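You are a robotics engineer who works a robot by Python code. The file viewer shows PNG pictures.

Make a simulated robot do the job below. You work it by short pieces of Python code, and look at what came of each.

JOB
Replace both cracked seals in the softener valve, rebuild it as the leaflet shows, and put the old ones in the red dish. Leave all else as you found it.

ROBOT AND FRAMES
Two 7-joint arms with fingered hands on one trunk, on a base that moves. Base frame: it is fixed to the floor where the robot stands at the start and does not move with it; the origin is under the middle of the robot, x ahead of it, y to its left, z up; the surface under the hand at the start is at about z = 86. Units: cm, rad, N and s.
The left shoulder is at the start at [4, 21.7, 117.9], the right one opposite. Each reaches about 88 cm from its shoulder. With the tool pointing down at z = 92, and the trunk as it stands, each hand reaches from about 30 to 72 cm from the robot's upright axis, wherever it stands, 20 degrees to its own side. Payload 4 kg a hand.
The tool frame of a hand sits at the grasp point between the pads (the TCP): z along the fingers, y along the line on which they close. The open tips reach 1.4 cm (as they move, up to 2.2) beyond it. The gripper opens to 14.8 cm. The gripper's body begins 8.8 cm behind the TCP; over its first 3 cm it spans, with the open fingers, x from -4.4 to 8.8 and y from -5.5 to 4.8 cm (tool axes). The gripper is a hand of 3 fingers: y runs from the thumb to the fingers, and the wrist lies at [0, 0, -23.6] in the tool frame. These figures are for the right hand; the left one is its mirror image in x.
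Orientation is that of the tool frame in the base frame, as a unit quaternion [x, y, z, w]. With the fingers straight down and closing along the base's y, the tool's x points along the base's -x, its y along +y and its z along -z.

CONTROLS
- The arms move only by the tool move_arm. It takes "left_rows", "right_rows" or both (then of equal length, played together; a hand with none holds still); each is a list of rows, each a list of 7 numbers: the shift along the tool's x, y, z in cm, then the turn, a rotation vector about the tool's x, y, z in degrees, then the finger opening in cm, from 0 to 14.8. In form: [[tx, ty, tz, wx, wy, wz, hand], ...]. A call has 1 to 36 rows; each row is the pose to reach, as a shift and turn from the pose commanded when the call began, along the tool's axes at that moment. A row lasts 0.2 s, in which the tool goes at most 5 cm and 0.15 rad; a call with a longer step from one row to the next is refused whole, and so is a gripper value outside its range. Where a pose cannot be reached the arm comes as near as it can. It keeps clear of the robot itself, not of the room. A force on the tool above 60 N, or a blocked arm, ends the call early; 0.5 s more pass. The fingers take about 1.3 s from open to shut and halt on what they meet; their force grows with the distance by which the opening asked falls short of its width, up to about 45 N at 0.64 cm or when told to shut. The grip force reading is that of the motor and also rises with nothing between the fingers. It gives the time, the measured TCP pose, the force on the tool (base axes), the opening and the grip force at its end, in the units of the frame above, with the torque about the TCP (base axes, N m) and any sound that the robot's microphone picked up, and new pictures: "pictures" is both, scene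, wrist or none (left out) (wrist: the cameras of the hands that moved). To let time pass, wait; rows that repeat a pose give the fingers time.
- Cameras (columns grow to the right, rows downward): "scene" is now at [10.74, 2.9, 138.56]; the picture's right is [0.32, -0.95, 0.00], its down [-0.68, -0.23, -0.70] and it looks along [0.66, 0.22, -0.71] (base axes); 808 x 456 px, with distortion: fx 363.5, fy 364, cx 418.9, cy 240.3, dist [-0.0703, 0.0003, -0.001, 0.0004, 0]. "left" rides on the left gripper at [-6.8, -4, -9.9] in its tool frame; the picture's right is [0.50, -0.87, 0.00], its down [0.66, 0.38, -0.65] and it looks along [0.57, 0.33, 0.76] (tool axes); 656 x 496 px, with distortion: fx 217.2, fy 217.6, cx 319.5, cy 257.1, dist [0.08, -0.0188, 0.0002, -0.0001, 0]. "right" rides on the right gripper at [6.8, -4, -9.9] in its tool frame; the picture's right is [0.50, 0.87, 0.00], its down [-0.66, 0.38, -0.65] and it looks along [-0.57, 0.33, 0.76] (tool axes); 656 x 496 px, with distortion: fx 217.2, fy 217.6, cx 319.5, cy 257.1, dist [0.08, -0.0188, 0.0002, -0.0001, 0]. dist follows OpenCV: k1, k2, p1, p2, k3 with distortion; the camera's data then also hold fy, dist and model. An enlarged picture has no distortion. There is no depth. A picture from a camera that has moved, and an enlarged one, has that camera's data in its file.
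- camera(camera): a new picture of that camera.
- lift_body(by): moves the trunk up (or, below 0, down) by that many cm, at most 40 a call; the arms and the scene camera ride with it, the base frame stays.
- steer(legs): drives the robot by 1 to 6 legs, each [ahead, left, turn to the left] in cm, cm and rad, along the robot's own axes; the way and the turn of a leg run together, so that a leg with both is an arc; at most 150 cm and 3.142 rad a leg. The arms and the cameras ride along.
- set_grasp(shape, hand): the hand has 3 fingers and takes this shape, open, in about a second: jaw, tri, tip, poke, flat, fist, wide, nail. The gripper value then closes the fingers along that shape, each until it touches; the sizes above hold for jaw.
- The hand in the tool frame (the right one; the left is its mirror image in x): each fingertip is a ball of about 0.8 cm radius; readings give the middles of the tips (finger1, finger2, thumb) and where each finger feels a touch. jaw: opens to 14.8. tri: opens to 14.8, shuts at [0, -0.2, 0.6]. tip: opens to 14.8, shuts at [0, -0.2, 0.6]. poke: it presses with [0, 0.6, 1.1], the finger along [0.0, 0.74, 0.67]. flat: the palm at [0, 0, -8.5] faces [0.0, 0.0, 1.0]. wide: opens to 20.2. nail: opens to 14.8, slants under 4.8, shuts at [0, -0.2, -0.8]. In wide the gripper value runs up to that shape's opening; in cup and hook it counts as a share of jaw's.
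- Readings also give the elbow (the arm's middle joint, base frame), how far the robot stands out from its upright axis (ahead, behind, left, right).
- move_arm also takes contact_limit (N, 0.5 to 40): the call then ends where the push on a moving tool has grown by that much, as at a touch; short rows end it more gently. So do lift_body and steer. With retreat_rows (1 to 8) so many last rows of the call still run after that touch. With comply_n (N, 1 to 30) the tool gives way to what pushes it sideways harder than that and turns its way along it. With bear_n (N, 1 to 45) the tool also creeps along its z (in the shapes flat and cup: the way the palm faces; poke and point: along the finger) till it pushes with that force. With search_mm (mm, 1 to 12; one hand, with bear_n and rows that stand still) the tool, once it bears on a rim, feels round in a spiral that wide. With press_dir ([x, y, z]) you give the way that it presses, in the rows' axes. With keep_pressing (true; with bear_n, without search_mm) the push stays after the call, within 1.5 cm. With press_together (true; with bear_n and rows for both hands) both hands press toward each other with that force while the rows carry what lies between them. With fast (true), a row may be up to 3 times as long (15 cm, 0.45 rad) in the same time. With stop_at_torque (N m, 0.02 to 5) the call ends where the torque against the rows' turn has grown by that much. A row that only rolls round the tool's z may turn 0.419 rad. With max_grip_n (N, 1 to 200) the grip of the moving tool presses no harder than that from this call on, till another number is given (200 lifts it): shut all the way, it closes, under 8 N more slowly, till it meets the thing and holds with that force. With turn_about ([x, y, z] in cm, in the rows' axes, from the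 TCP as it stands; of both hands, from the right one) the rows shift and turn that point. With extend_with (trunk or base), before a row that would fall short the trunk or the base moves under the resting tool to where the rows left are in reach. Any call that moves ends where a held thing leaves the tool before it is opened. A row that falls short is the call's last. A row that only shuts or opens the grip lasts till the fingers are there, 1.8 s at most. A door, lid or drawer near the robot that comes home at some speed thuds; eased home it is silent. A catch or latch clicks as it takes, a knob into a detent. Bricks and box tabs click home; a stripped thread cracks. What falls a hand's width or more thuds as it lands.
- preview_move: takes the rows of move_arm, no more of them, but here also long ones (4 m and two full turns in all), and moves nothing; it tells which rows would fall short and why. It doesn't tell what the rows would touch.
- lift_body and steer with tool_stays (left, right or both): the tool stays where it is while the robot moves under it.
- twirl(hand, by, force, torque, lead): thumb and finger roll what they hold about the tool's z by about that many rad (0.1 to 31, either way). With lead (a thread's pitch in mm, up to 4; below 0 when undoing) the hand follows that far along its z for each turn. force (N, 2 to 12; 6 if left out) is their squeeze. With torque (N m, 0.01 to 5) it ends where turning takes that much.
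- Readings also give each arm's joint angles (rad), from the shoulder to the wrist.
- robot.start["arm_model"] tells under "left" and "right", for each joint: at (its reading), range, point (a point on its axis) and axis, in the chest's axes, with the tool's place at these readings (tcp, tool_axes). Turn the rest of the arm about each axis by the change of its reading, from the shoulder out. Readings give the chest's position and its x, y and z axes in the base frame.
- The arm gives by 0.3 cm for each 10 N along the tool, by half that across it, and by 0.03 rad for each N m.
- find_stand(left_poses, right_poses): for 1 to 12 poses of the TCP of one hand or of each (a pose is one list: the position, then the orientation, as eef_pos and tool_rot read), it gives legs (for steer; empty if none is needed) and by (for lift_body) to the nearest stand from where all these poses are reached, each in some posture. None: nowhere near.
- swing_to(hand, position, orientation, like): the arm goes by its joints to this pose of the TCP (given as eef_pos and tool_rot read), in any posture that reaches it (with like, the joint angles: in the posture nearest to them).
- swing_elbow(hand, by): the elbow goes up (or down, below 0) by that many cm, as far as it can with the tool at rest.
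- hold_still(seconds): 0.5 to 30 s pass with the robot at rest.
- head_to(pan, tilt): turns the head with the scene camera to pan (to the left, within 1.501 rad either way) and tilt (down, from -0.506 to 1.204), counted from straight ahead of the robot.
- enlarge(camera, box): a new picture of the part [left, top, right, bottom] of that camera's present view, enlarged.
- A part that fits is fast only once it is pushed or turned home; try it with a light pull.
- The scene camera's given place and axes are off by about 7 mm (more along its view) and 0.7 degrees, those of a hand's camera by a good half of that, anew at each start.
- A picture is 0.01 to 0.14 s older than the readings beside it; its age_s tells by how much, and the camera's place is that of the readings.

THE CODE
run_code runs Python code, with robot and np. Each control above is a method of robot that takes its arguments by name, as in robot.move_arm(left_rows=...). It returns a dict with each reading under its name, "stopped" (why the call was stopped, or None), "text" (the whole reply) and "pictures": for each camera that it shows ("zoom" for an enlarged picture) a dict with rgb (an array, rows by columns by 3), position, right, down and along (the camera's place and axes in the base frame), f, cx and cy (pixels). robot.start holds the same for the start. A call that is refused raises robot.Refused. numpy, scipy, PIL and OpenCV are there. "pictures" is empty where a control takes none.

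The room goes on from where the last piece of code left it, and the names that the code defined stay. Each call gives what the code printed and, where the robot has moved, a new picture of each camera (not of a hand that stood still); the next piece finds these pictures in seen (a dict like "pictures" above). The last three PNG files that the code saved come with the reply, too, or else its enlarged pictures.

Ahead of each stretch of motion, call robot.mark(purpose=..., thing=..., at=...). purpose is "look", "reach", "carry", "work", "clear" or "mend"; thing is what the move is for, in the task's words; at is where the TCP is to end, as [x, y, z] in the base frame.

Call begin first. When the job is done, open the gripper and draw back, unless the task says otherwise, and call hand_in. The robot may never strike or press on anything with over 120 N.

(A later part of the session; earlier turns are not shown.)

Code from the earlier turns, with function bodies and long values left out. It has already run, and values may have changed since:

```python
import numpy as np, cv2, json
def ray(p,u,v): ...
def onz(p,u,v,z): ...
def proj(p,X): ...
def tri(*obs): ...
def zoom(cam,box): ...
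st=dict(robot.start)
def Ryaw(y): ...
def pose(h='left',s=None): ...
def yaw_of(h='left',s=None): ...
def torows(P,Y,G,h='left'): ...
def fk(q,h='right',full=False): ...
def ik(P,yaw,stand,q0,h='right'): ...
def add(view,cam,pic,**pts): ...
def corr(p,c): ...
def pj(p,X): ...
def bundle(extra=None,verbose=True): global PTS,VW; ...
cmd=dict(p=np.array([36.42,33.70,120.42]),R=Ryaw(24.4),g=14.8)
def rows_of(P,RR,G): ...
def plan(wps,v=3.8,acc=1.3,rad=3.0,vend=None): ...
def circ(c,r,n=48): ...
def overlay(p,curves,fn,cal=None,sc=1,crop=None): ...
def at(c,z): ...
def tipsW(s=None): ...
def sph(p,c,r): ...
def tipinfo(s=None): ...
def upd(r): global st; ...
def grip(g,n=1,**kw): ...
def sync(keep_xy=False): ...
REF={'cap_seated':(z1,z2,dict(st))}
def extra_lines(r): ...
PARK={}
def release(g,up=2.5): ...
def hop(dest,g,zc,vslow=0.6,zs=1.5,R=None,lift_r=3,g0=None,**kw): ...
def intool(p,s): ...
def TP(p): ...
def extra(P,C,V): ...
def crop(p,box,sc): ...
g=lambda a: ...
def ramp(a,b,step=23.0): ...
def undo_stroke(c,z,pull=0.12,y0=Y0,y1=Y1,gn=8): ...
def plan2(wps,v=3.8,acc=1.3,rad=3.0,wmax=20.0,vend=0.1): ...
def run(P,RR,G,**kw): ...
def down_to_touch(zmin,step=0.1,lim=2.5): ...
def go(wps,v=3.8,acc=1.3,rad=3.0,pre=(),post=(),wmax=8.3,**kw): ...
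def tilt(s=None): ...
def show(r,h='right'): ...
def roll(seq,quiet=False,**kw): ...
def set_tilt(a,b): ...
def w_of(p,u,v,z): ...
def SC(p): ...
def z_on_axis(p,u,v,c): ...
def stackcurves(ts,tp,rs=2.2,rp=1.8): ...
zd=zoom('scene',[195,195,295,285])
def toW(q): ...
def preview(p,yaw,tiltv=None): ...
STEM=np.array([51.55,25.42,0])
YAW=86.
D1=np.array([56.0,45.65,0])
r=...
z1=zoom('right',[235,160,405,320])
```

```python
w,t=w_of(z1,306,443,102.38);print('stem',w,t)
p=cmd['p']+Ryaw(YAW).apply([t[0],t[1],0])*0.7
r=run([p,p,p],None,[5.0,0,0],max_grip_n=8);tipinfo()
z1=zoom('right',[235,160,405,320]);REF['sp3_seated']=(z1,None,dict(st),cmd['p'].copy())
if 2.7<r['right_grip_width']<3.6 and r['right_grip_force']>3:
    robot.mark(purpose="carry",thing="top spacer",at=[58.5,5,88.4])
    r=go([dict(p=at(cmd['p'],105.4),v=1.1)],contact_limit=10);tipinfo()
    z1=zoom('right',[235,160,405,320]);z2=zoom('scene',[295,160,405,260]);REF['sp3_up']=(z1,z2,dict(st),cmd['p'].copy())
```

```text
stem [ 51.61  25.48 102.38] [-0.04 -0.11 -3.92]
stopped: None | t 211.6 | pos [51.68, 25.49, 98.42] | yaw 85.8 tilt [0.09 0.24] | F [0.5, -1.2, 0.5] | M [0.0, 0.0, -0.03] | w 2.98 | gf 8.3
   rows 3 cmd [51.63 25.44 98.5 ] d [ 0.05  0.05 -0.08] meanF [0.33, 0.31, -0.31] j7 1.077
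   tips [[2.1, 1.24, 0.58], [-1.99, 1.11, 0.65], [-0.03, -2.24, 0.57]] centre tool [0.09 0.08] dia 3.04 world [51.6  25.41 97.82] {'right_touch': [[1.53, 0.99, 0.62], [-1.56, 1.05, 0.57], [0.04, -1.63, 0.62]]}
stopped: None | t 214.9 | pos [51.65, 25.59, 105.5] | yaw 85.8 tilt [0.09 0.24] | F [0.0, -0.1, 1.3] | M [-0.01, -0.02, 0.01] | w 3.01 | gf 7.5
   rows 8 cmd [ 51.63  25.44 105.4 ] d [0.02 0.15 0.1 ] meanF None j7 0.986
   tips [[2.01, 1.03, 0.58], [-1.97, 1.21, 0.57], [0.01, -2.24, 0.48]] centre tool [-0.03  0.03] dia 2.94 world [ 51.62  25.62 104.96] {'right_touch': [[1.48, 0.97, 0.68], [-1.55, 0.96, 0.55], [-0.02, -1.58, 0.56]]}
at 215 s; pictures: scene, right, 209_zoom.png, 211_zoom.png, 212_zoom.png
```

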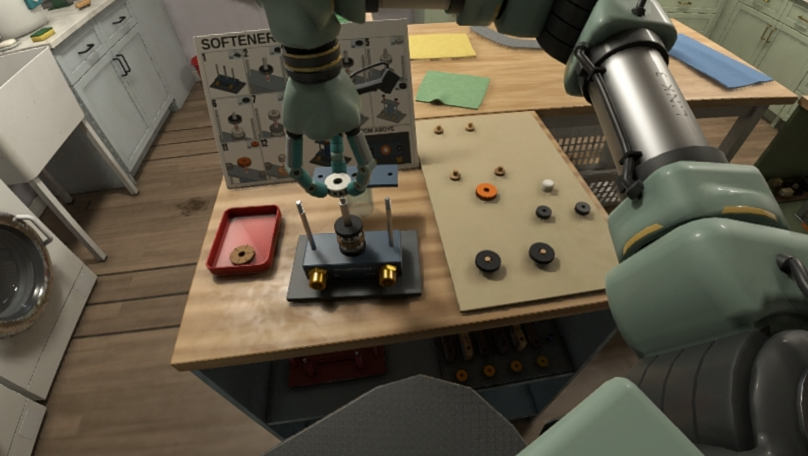

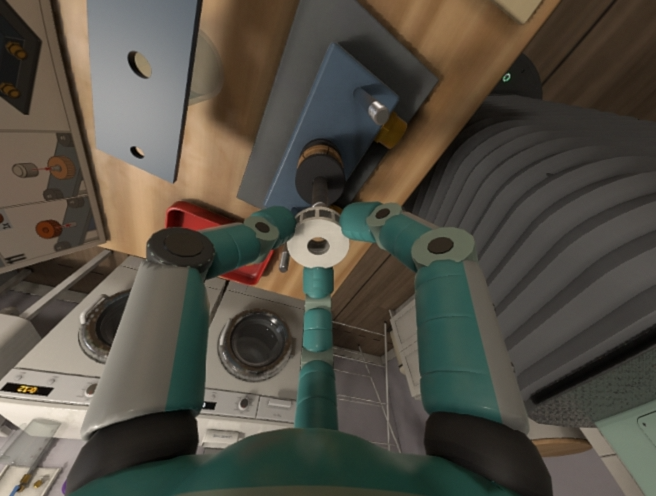

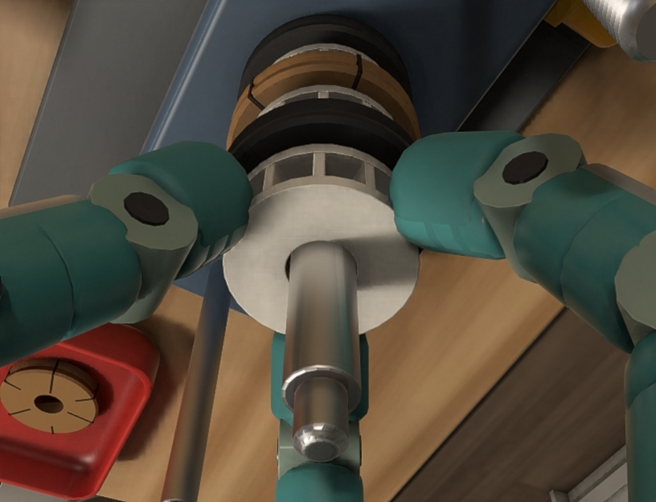

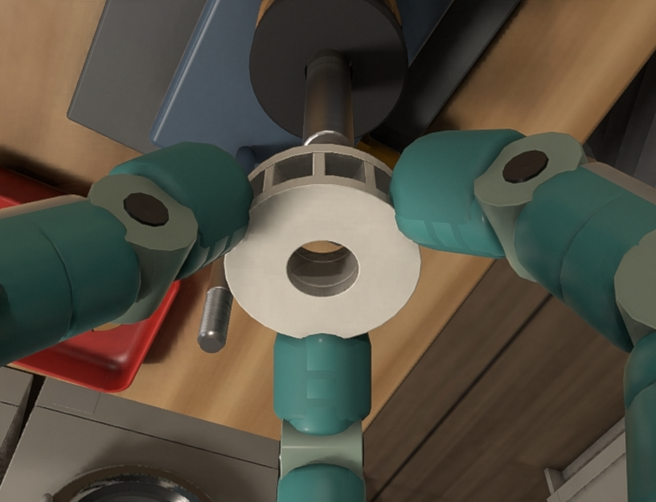

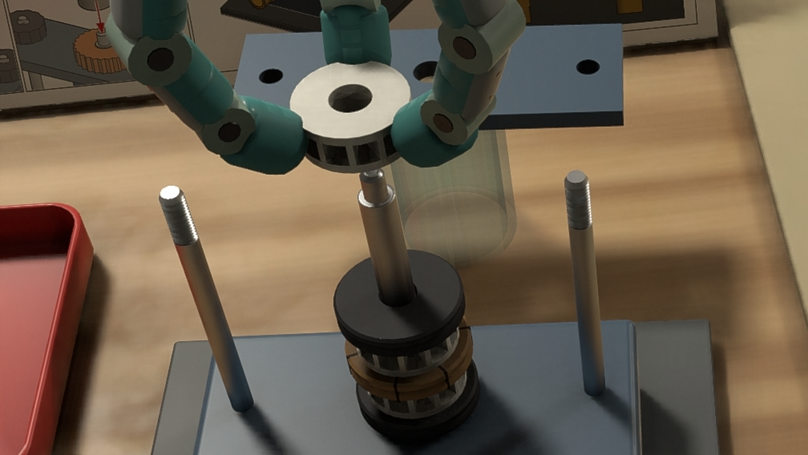

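```python
STEM=np.array([51.58,25.41,0])
PA=np.array([58.5,5.0,0]);PB=np.array([58.3,-3.2,0])
def to_mat(P,z,zc=106.6): return go([dict(p=at(cmd['p'],zc),r=1.3),dict(p=at(P,zc),r=7),dict(p=at(P,z))])
def to_stem(z,g,zc=107,**kw): return go([dict(p=cmd['p']+[0,0,2.5],r=0),dict(p=at(cmd['p'],zc),r=7),dict(p=at(STEM,zc),g=g,r=3.5),dict(p=at(STEM,max(z+2,100.5)),r=0),dict(p=at(STEM,z+1.5),v=2.0,r=0),dict(p=at(STEM,z),v=0.6)],**kw)
r=to_mat(PA,88.85)
r=down_to_touch(87.8);c=tipinfo();PARK['sp3']=at(c,cmd['p'][2]);PARK['sp3cmd']=cmd['p'].copy()
if r['stopped']:
    robot.mark(purpose="clear",thing="top spacer",at=list(at(PA,93)))
    r=grip(4.8,quiet=True)
    za=zoom('right',[235,160,405,320]);REF['sp3_parked']=(za,None,dict(st),cmd['p'].copy())
    robot.mark(purpose="reach",thing="sound seal",at=list(at(STEM,96.95)))
    r=to_stem(96.95,5.6)
    z1=zoom('right',[235,160,405,360]);z2=zoom('scene',[295,175,405,260])
```

```text
stopped: None | t 218.8 | pos [58.41, 5.04, 88.78] | yaw 85.9 tilt [-0.08 -0.08] | F [1.0, -0.4, 0.1] | M [0.0, 0.01, -0.01] | w 3.06 | gf 8.2
   rows 14 cmd [58.5   5.   88.85] d [-0.09  0.04 -0.07] meanF None j7 0.688
stopped: stopped in row 7 (right hand): the force | t 220.7 | pos [58.59, 5.12, 88.41] | yaw 85.7 tilt [-0.25 -0.07] | F [-0.5, -1.1, 1.6] | M [0.02, -0.01, 0.0] | w 3.05 | gf 7.4
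   rows 11 cmd [58.5  5.  87.8] d [0.09 0.12 0.61] meanF None j7 0.693
   >> ["stopped in row 7 (right hand): the force on the tool changed by as much as was asked; the commanded pose now lies on the row's line, as far along as the tool got"]
   tips [[2.02, 1.28, 0.46], [-1.97, 1.21, 0.57], [0.06, -2.19, 0.48]] centre tool [0.04 0.11] dia 2.99 world [58.48  5.08 87.91] {'right_touch': [[1.5, 0.97, 0.45], [-1.53, 1.04, 0.63], [0.05, -1.64, 0.56]]}
stopped: None | t 226.6 | pos [51.48, 25.49, 96.91] | yaw 85.7 tilt [-0.25 -0.23] | F [-0.3, 0.5, 1.0] | M [-0.03, 0.04, 0.05] | w 5.57 | gf 0.0
   rows 18 cmd [51.58 25.41 96.95] d [-0.1   0.08 -0.04] meanF None j7 1.079
at 227 s; pictures: scene, right, 217_zoom.png, 219_zoom.png, 220_zoom.png
```

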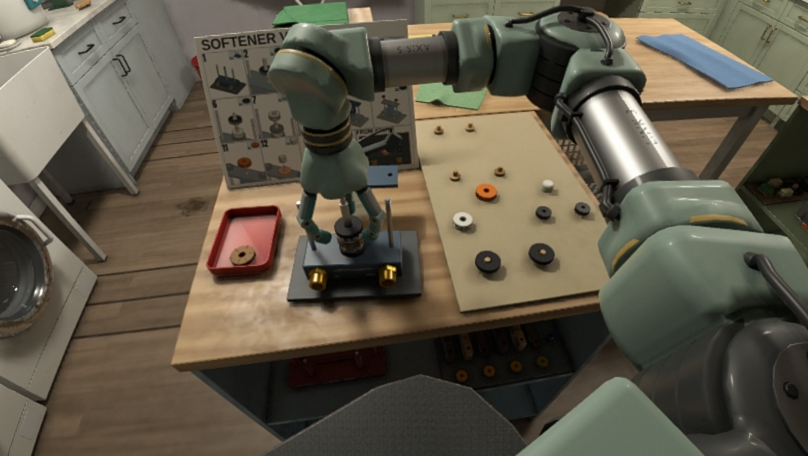

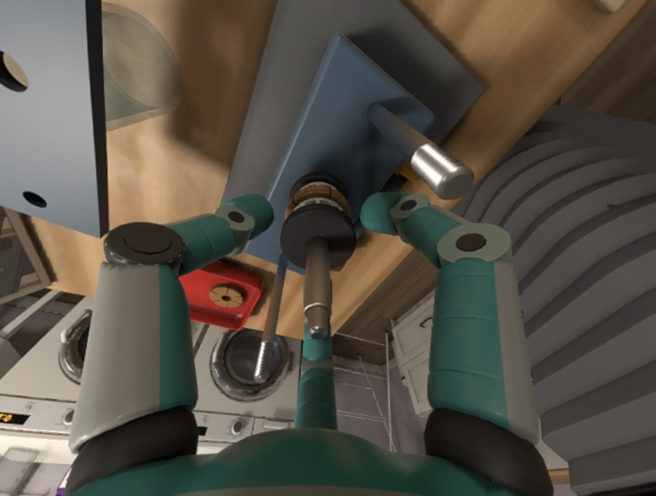

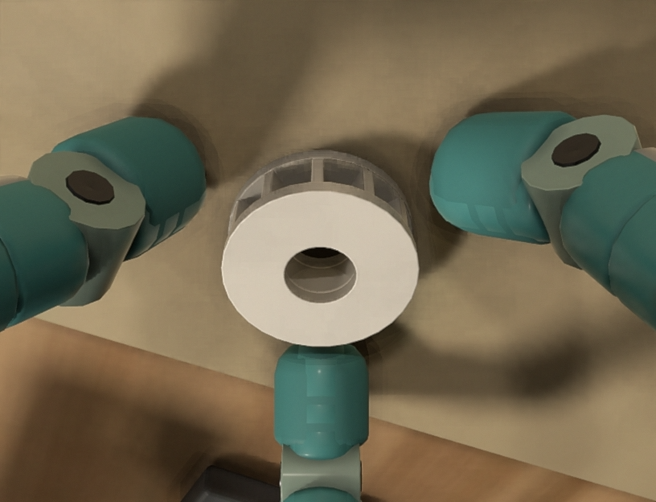

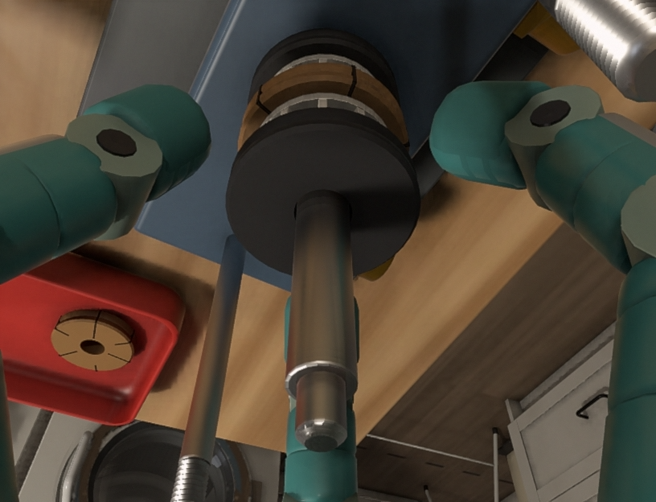

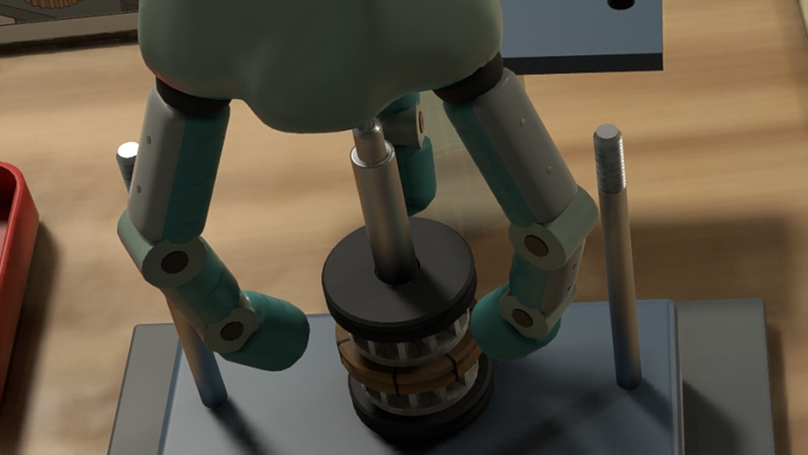

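```python
w,t=w_of(z1,320,441,102.38);print('stem',w,t)
r=grip(0,n=2,max_grip_n=8);tipinfo()
z1=zoom('right',[235,160,405,320]);REF['S3_seated']=(z1,None,dict(st),cmd['p'].copy())
if 3.4<r['right_grip_width']<4.4 and r['right_grip_force']>3:
    robot.mark(purpose="carry",thing="sound seal",at=[58.5,5,89.2])
    r=go([dict(p=at(cmd['p'],105.2),v=1.2)],contact_limit=10);tipinfo()
    z1=zoom('right',[235,160,405,320]);z2=zoom('scene',[295,160,405,260]);REF['S3_up']=(z1,z2,dict(st),cmd['p'].copy())
    if not r['stopped']:
        r=to_mat(PA,89.7)
        r=down_to_touch(88.8,lim=2);c=tipinfo();PARK['S3cmd']=cmd['p'].copy()
        z3=zoom('scene',[425,185,505,245])
```

```text
stem [ 51.41  25.56 102.38] [-0.04  0.1  -5.47]
stopped: None | t 228.0 | pos [51.47, 25.48, 96.89] | yaw 85.9 tilt [-0.17 -0.16] | F [-0.6, -0.4, -0.2] | M [0.03, -0.02, -0.02] | w 4.04 | gf 8.0
   rows 2 cmd [51.58 25.41 96.95] d [-0.11  0.07 -0.06] meanF [0.08, -0.07, 0.05] j7 1.079
   tips [[2.41, 1.28, 0.53], [-2.22, 1.26, 0.53], [-0.01, -2.65, 0.54]] centre tool [ 0.1  -0.01] dia 3.69 world [51.47 25.38 96.36] {'right_touch': [[1.89, 1.18, 0.62], [-1.7, 1.12, 0.62], [-0.04, -2.24, 0.5]]}
stopped: None | t 231.8 | pos [51.48, 25.49, 105.2] | yaw 85.7 tilt [-0.17 -0.32] | F [0.4, 0.1, -1.0] | M [-0.04, 0.03, -0.01] | w 3.98 | gf 5.5
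   rows 8 cmd [ 51.58  25.41 105.2 ] d [-0.1   0.08  0.  ] meanF None j7 0.981
   tips [[2.57, 1.55, 0.54], [-2.38, 1.29, 0.63], [-0.01, -2.65, 0.54]] centre tool [0.16 0.14] dia 3.98 world [ 51.33  25.34 104.63] {'right_touch': [[1.93, 1.2, 0.58], [-1.69, 1.09, 0.58], [-0.04, -2.13, 0.55]]}
stopped: None | t 235.5 | pos [58.3, 4.93, 89.76] | yaw 85.9 tilt [-0.08 -0.08] | F [-0.3, -0.3, 0.4] | M [-0.01, 0.0, 0.01] | w 3.99 | gf 5.8
   rows 14 cmd [58.5  5.  89.7] d [-0.2  -0.07  0.06] meanF None j7 0.675
stopped: stopped in row 9 (right hand): the force | t 237.8 | pos [58.4, 4.88, 89.15] | yaw 85.8 tilt [-0.17 -0.16] | F [-0.4, -0.6, 0.8] | M [-0.03, 0.0, 0.0] | w 4.05 | gf 5.9
   rows 10 cmd [58.5  5.  88.8] d [-0.1  -0.12  0.35] meanF None j7 0.675
   >> ["stopped in row 9 (right hand): the force on the tool changed by as much as was asked; the commanded pose now lies on the row's line, as far along as the tool got"]
   tips [[2.48, 1.48, 0.59], [-2.15, 1.4, 0.64], [-0.01, -2.65, 0.54]] centre tool [0.19 0.05] dia 3.81 world [58.34  4.69 88.56] {'right_touch': [[1.88, 1.14, 0.64], [-1.69, 1.17, 0.6], [-0.02, -2.12, 0.49]]}
at 238 s; pictures: scene, right, 225_zoom.png, 226_zoom.png, 229_zoom.png
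```

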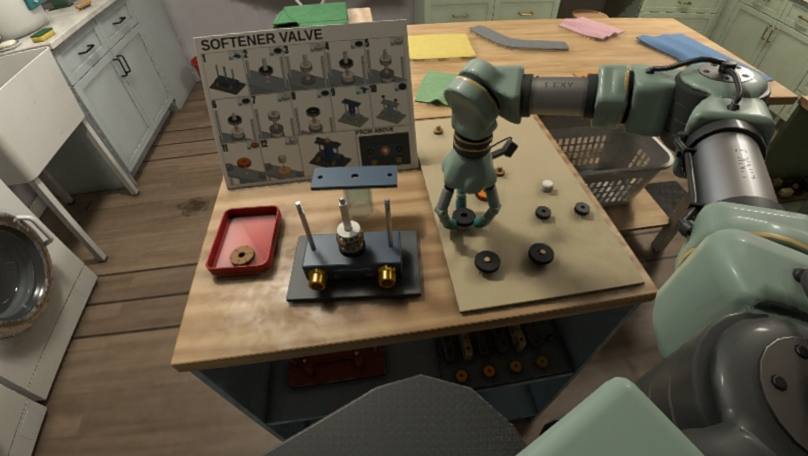

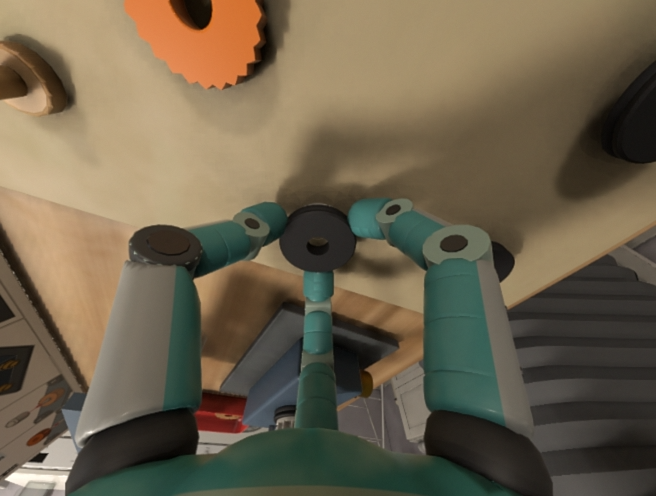

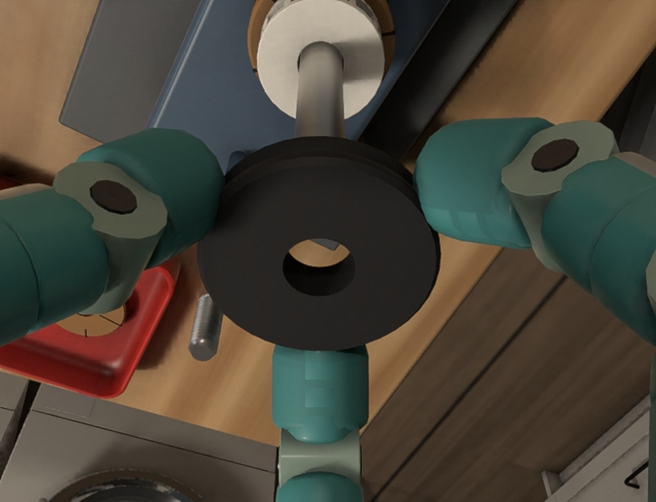

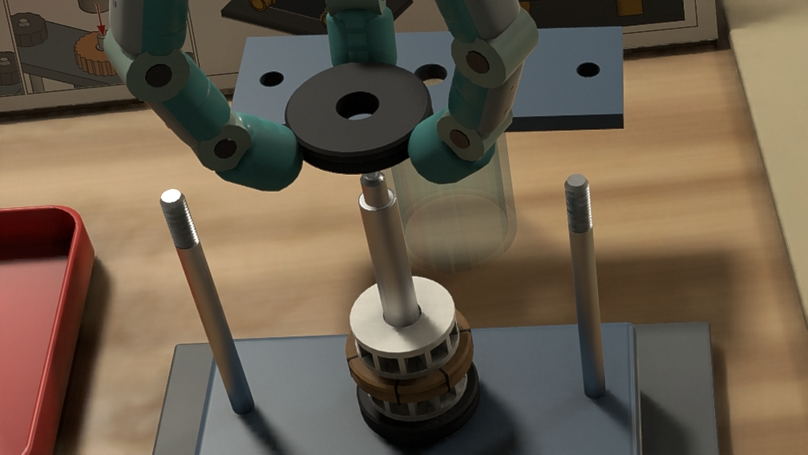

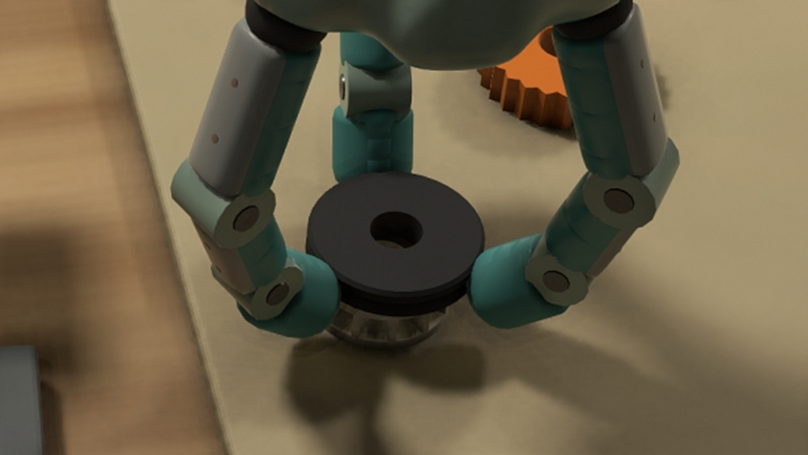

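```python
robot.mark(purpose="clear",thing="sound seal",at=list(at(PA,93)))
r=grip(5.4,quiet=True)
za=zoom('right',[235,160,405,320]);REF['S3_parked']=(za,None,dict(st),cmd['p'].copy())
robot.mark(purpose="reach",thing="middle spacer",at=list(at(STEM,96.25)))
r=to_stem(96.25,5.2)
z1=zoom('right',[235,160,405,380]);z2=zoom('scene',[295,175,405,260])
```

```text
stopped: None | t 243.3 | pos [51.4, 25.5, 96.17] | yaw 86.0 tilt [-0.08 -0.08] | F [0.0, 0.3, 0.8] | M [0.01, 0.01, 0.03] | w 5.36 | gf 0.0
   rows 18 cmd [51.58 25.41 96.25] d [-0.18  0.09 -0.08] meanF None j7 1.068
at 243 s; pictures: scene, right, 232_zoom.png, 234_zoom.png, 235_zoom.png
```

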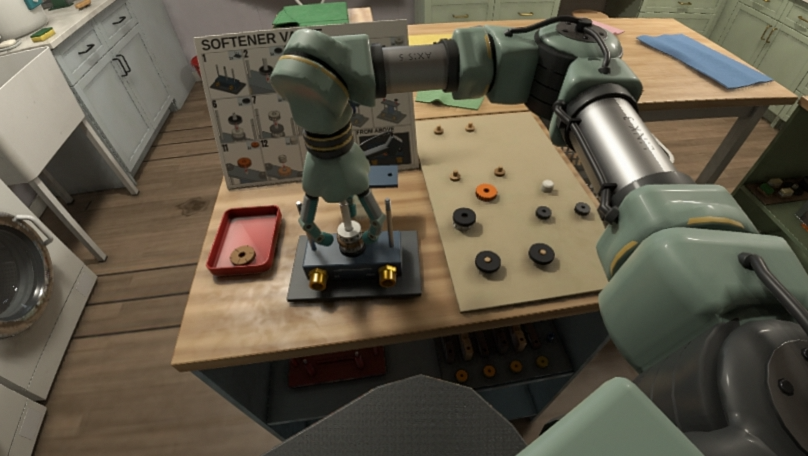

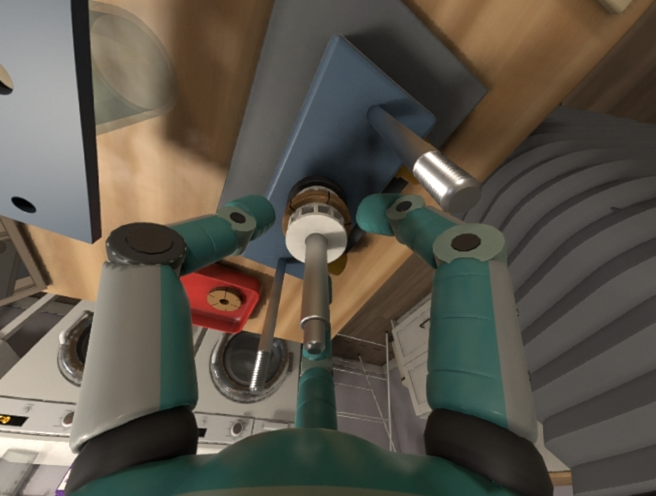

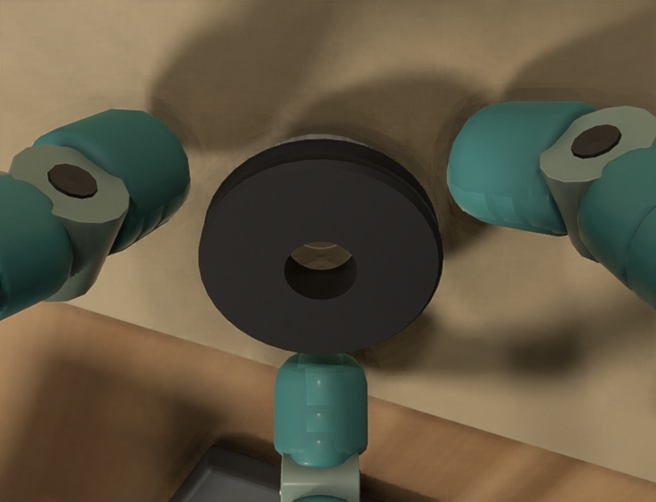

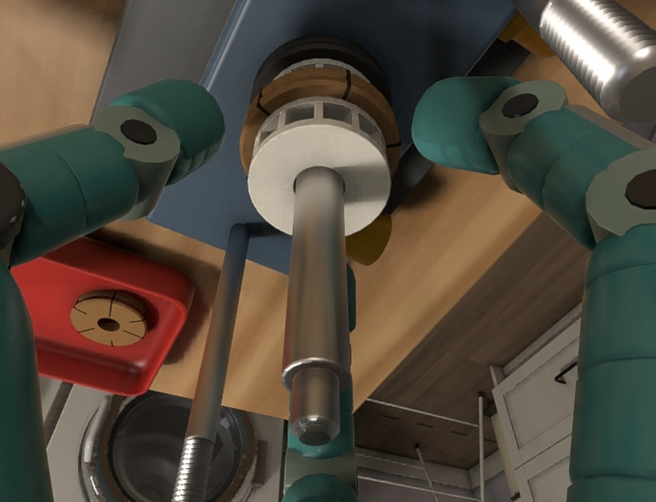

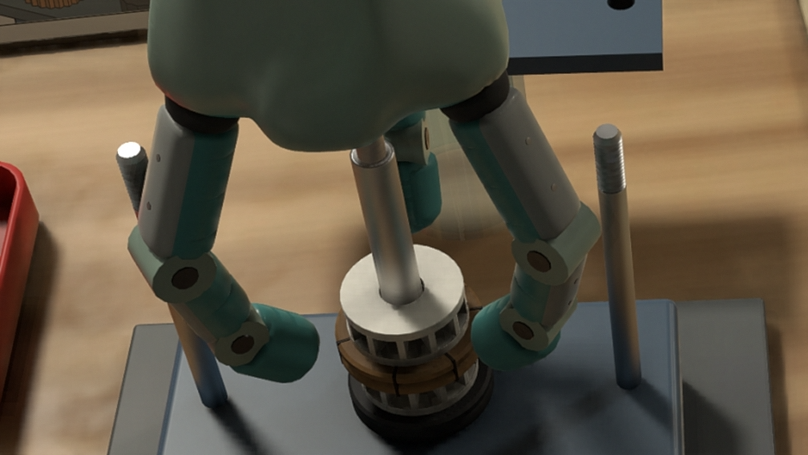

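```python
w,t=w_of(z1,314,438,102.38);print('stem',w,t)
r=grip(0,n=2,max_grip_n=8);tipinfo()
z1=zoom('right',[235,160,405,320]);REF['sp2_seated']=(z1,None,dict(st),cmd['p'].copy())
if 2.7<r['right_grip_width']<3.6 and r['right_grip_force']>3:
    robot.mark(purpose="carry",thing="middle spacer",at=[58.3,-3.2,88.4])
    r=go([dict(p=at(cmd['p'],105.4),v=1.2)],contact_limit=10);tipinfo()
    z1=zoom('right',[235,160,405,320]);z2=zoom('scene',[295,160,405,260]);REF['sp2_up']=(z1,z2,dict(st),cmd['p'].copy())
    if not r['stopped']:
        r=to_mat(PB,88.85)
        r=down_to_touch(87.8,lim=2);c=tipinfo();PARK['sp2cmd']=cmd['p'].copy()
        z3=zoom('scene',[440,180,580,280])
```

```text
stem [ 51.51  25.38 102.38] [ 0.12 -0.11 -6.21]
stopped: None | t 245.1 | pos [51.4, 25.51, 96.17] | yaw 86.0 tilt [-0.08 -0.08] | F [-0.7, 0.2, 0.0] | M [0.01, 0.02, -0.01] | w 3.28 | gf 7.9
   rows 2 cmd [51.58 25.41 96.25] d [-0.18  0.1  -0.08] meanF [0.06, 0.09, 0.08] j7 1.068
   tips [[2.16, 1.17, 0.57], [-1.96, 1.07, 0.56], [0.02, -2.48, 0.52]] centre tool [ 0.13 -0.09] dia 3.18 world [51.48 25.37 95.62] {'right_touch': [[1.59, 0.92, 0.62], [-1.42, 0.86, 0.59], [-0.02, -1.79, 0.51]]}
stopped: None | t 249.7 | pos [51.44, 25.61, 105.48] | yaw 86.0 tilt [-0.08 -0.08] | F [-1.0, 0.0, -0.6] | M [0.0, 0.02, 0.0] | w 3.29 | gf 5.1
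   rows 9 cmd [ 51.58  25.41 105.4 ] d [-0.14  0.2   0.08] meanF None j7 0.963
   tips [[2.16, 1.17, 0.57], [-1.96, 1.07, 0.56], [0.02, -2.48, 0.52]] centre tool [ 0.13 -0.09] dia 3.18 world [ 51.52  25.47 104.93] {'right_touch': [[1.63, 0.92, 0.6], [-1.26, 1.01, 0.61], [0.0, -1.72, 0.44]]}
stopped: None | t 253.9 | pos [58.31, -3.17, 88.76] | yaw 86.0 tilt [-0.16  0.01] | F [0.0, -1.3, -0.1] | M [0.02, 0.01, -0.02] | w 3.27 | gf 8.0
   rows 16 cmd [58.3  -3.2  88.85] d [ 0.01  0.03 -0.09] meanF None j7 0.513
stopped: stopped in row 6 (right hand): the force | t 255.6 | pos [58.35, -3.11, 88.59] | yaw 85.8 tilt [-0.17 -0.16] | F [-0.7, -0.4, 0.0] | M [-0.01, 0.0, 0.0] | w 3.25 | gf 8.4
   rows 11 cmd [58.3 -3.2 87.8] d [0.05 0.09 0.79] meanF None j7 0.517
   >> ["stopped in row 6 (right hand): the force on the tool changed by as much as was asked; the commanded pose now lies on the row's line, as far along as the tool got"]
   tips [[2.09, 1.19, 0.45], [-1.96, 1.07, 0.56], [0.02, -2.48, 0.52]] centre tool [ 0.1  -0.11] dia 3.15 world [58.45 -3.22 88.08] {'right_touch': [[1.62, 0.86, 0.48], [-1.33, 0.87, 0.66], [0.09, -1.83, 0.51]]}
at 256 s; pictures: scene, right, 240_zoom.png, 241_zoom.png, 244_zoom.png
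```

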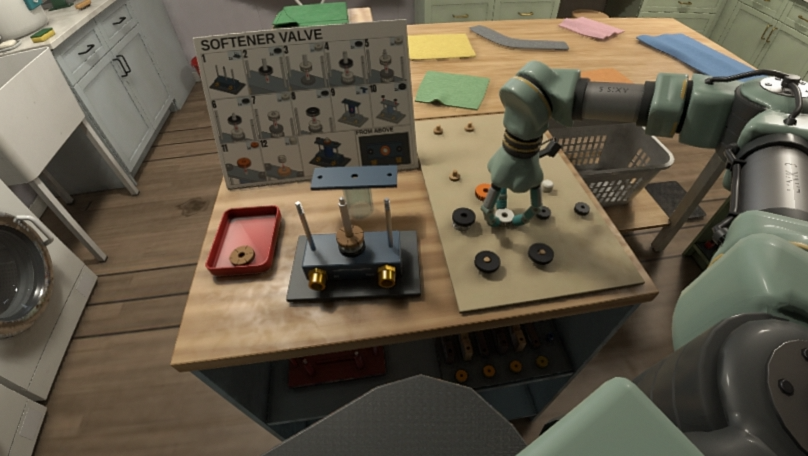

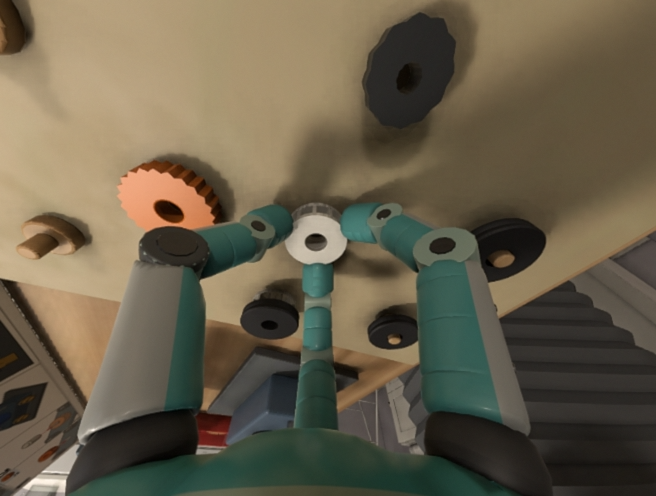

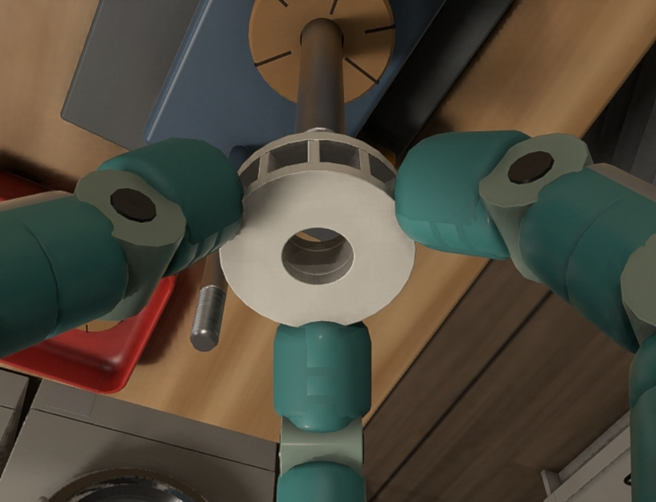

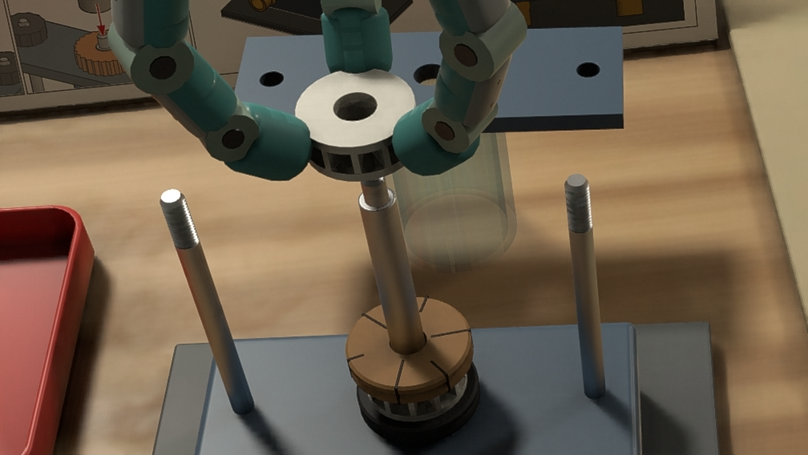

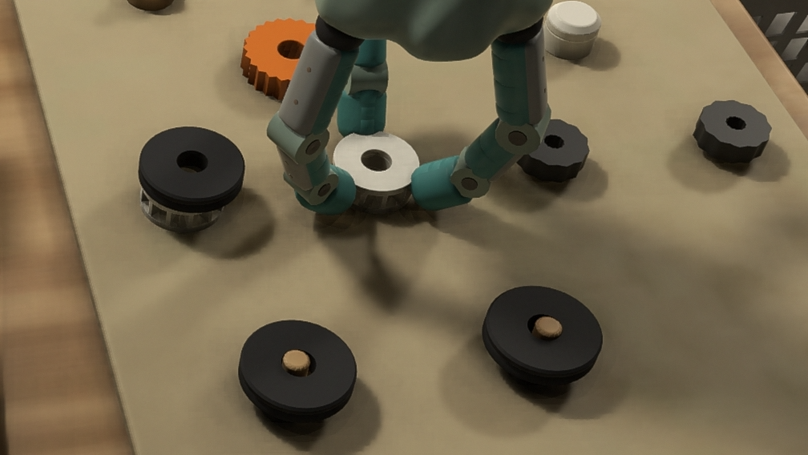

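```python
robot.mark(purpose="clear",thing="middle spacer",at=list(at(PB,93)))
r=grip(4.6,quiet=True)
za=zoom('right',[235,160,405,320]);REF['sp2_parked']=(za,None,dict(st),cmd['p'].copy())
zn1=zoom('right',[355,200,560,365]);REF['new_view']=(zn1,None,dict(st),cmd['p'].copy())
robot.mark(purpose="reach",thing="lower cracked seal",at=list(at(STEM,94.7)))
r=to_stem(96.0,5.5)
r=go([dict(p=at(STEM,94.72),v=0.4)],contact_limit=3)
z1=zoom('right',[235,160,405,420]);z2=zoom('scene',[295,175,405,260])
```

```text
stopped: None | t 262.1 | pos [51.59, 25.45, 96.05] | yaw 85.8 tilt [-0.09 -0.24] | F [-0.6, 0.1, 0.1] | M [-0.02, -0.01, -0.02] | w 5.49 | gf 0.0
   rows 21 cmd [51.58 25.41 96.  ] d [0.01 0.04 0.05] meanF None j7 1.063
stopped: None | t 263.4 | pos [51.69, 25.4, 94.76] | yaw 85.8 tilt [-0.09 -0.24] | F [0.6, -0.2, -0.3] | M [-0.02, -0.04, 0.0] | w 5.49 | gf 0.0
   rows 4 cmd [51.58 25.41 94.72] d [ 0.11 -0.01  0.04] meanF None j7 1.075
at 263 s; pictures: scene, right, 248_zoom.png, 251_zoom.png, 252_zoom.png
```

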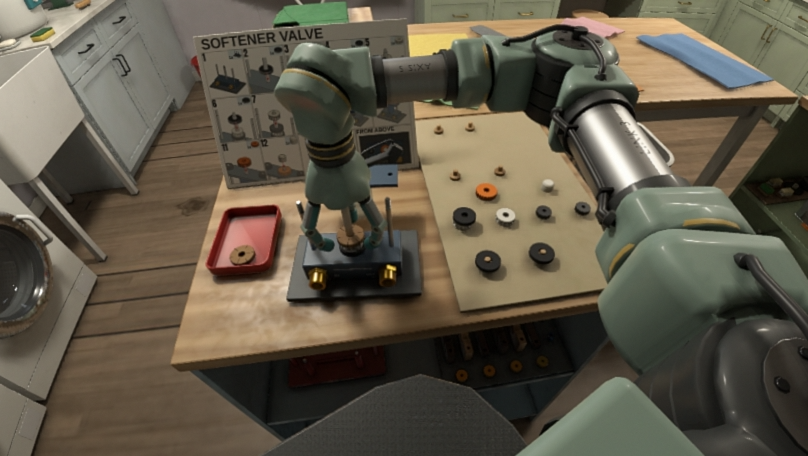

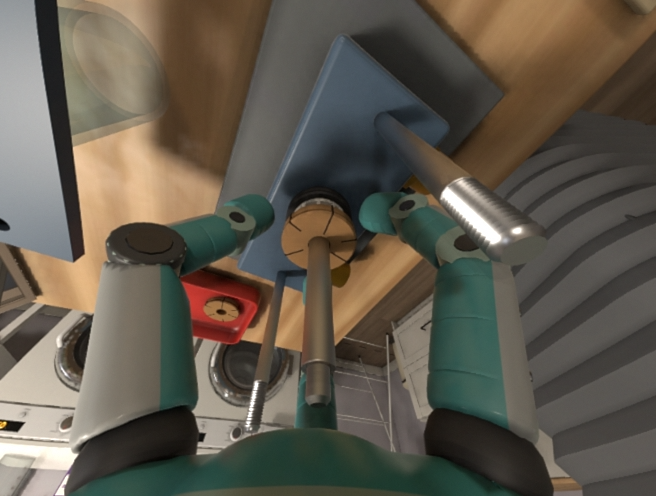

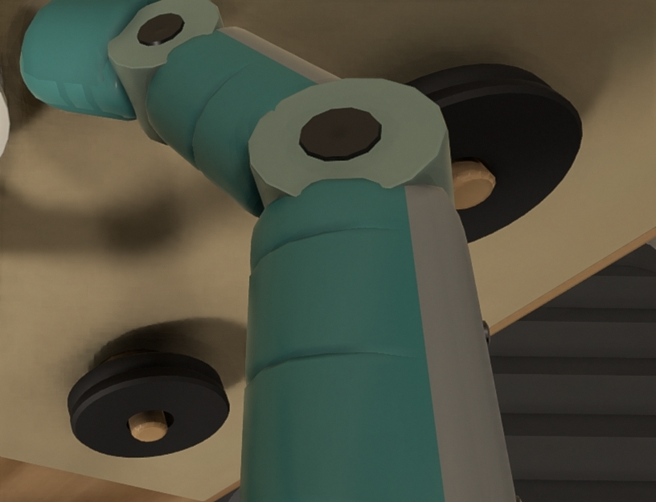

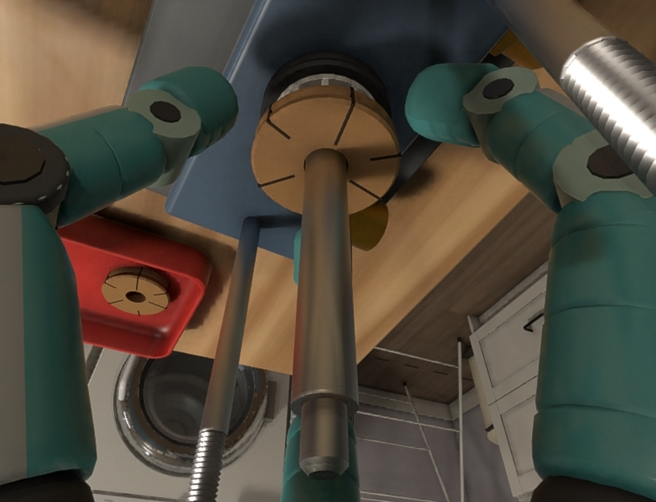

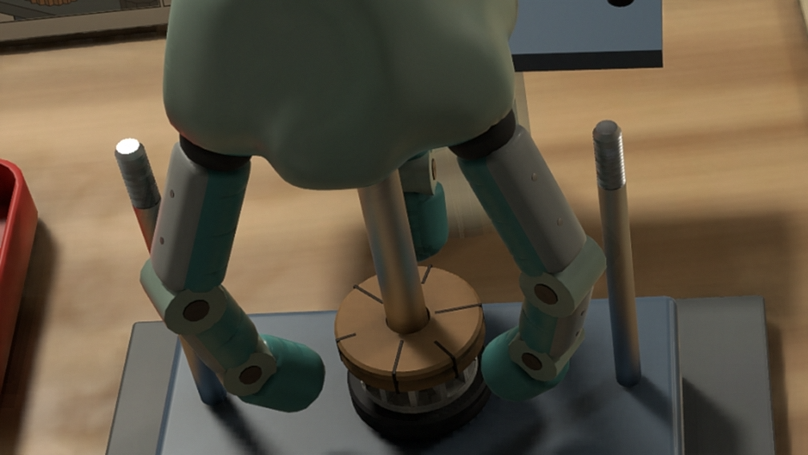

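```python
w,t=w_of(z1,324,473,102.38);print('stem',w,t)
r=grip(0,n=2,max_grip_n=8);tipinfo()
z1=zoom('right',[235,160,405,320]);REF['S2_seated']=(z1,None,dict(st),cmd['p'].copy())
if 3.4<r['right_grip_width']<4.4 and r['right_grip_force']>3:
    robot.mark(purpose="carry",thing="lower cracked seal",at=[60.7,45.5,88.1])
    r=go([dict(p=at(cmd['p'],105.2),v=1.2)],contact_limit=10);tipinfo()
    z1=zoom('right',[235,160,405,320]);z2=zoom('scene',[305,195,395,262]);REF['S2_up']=(z1,z2,dict(st),cmd['p'].copy())
    z4=zoom('scene',[195,195,295,285]);print('first seal at',onz(SC(zd),0,0,87.3)*0+0)
```

```text
stem [ 51.41  25.76 102.38] [-0.31  0.32 -7.62]
stopped: None | t 264.8 | pos [51.65, 25.41, 94.75] | yaw 85.8 tilt [-0.09 -0.24] | F [0.0, -0.1, -0.1] | M [0.02, -0.02, 0.0] | w 3.78 | gf 8.1
   rows 2 cmd [51.58 25.41 94.72] d [0.07 0.   0.03] meanF [0.09, -0.27, -0.11] j7 1.077
   tips [[2.44, 1.34, 0.65], [-2.28, 1.3, 0.54], [-0.04, -2.59, 0.6]] centre tool [0.09 0.08] dia 3.74 world [51.57 25.32 94.15] {'right_touch': [[1.72, 1.16, 0.59], [-1.8, 1.11, 0.55], [0.02, -2.18, 0.58]]}
stopped: None | t 269.4 | pos [51.51, 25.55, 105.16] | yaw 85.9 tilt [-0.09 -0.24] | F [0.2, -0.4, -0.5] | M [0.01, 0.02, 0.02] | w 3.8 | gf 8.3
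   rows 10 cmd [ 51.58  25.41 105.2 ] d [-0.07  0.14 -0.04] meanF None j7 0.965
   tips [[2.44, 1.34, 0.65], [-2.28, 1.3, 0.54], [-0.04, -2.59, 0.6]] centre tool [0.09 0.08] dia 3.74 world [ 51.43  25.46 104.56] {'right_touch': [[1.79, 1.17, 0.54], [-1.78, 1.13, 0.61], [-0.02, -2.14, 0.57]]}
first seal at [0. 0. 0.]
at 269 s; pictures: scene, right, 257_zoom.png, 258_zoom.png, 259_zoom.png
```

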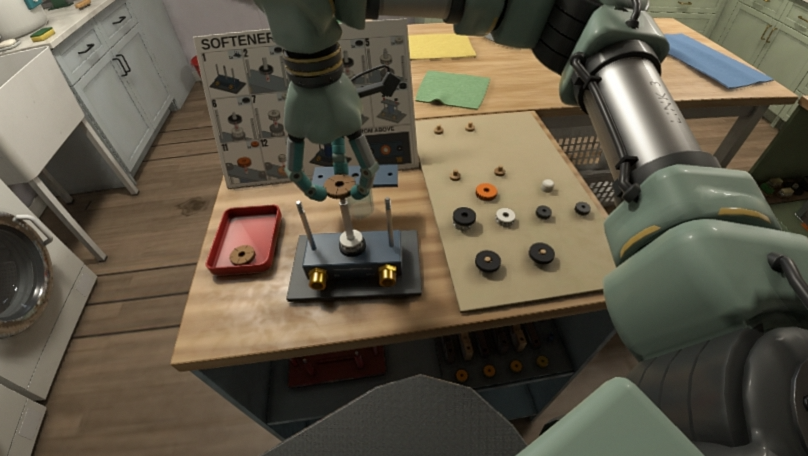

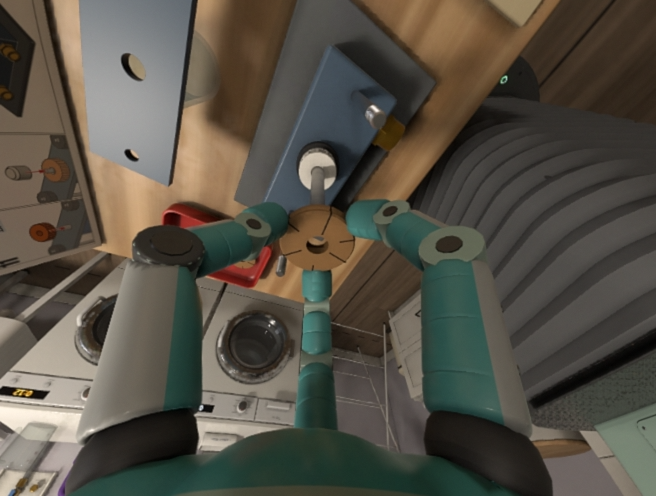

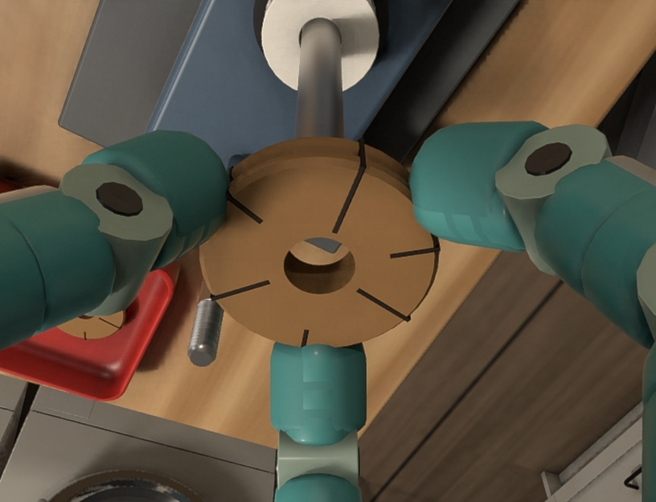

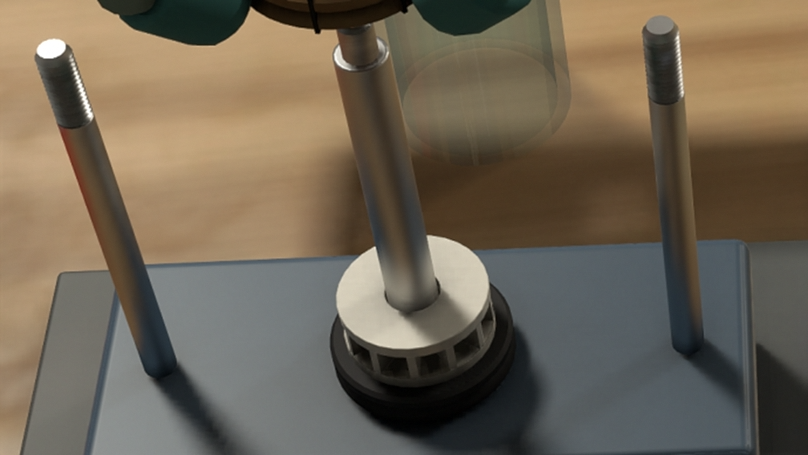

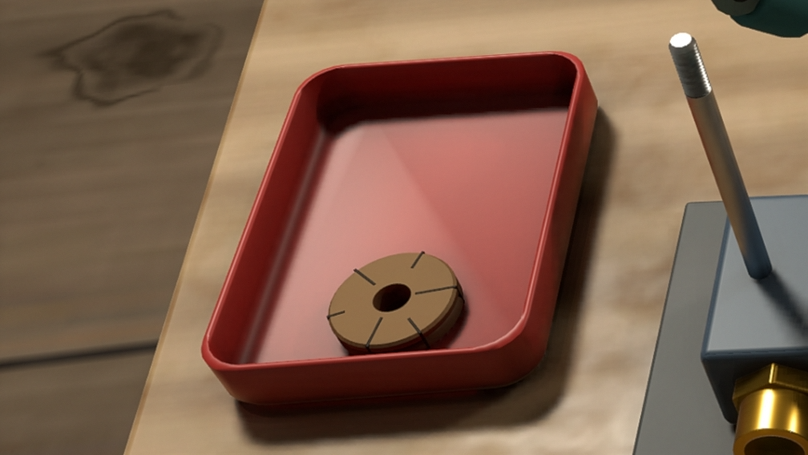

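```python
c1=onz(SC(z4),392,297,87.25);print('first seal',c1)
D2=np.array([max(60.7,min(61.0,c1[0]+4.8)),45.4,0]);preview(at(D2,88.15),86)
r=go([dict(p=at(STEM,106.5),r=1.3),dict(p=at(D2,106.5),r=8),dict(p=at(D2,89.6))])
r=go([dict(p=at(D2,88.1),v=0.25)],contact_limit=2)
if r['stopped']: sync(True)
z1=zoom('right',[170,100,470,360]);z2=zoom('scene',[195,180,315,285])
```

```text
first seal [56.17 45.92 87.25]
[60.97 45.4  88.15] every row is in reach
right fingertips at the last pose, as now bent (base frame): [[59.6, 43.1, 87.5], [59.9, 47.8, 87.5], [63.6, 45.2, 87.5]]
stopped: None | t 273.0 | pos [61.16, 45.78, 89.44] | yaw 85.9 tilt [-0.01 -0.16] | F [0.1, 0.2, -0.5] | M [0.02, -0.03, -0.03] | w 3.85 | gf 7.6
   rows 14 cmd [60.97 45.4  89.6 ] d [ 0.19  0.38 -0.16] meanF None j7 0.454
stopped: None | t 275.4 | pos [61.27, 45.64, 88.05] | yaw 85.9 tilt [-0.08 -0.08] | F [-0.5, -0.3, -0.2] | M [-0.01, 0.01, 0.0] | w 3.85 | gf 8.3
   rows 7 cmd [60.97 45.4  88.1 ] d [ 0.3   0.24 -0.05] meanF None j7 0.415
at 275 s; pictures: scene, right, 264_zoom.png, 265_zoom.png
```

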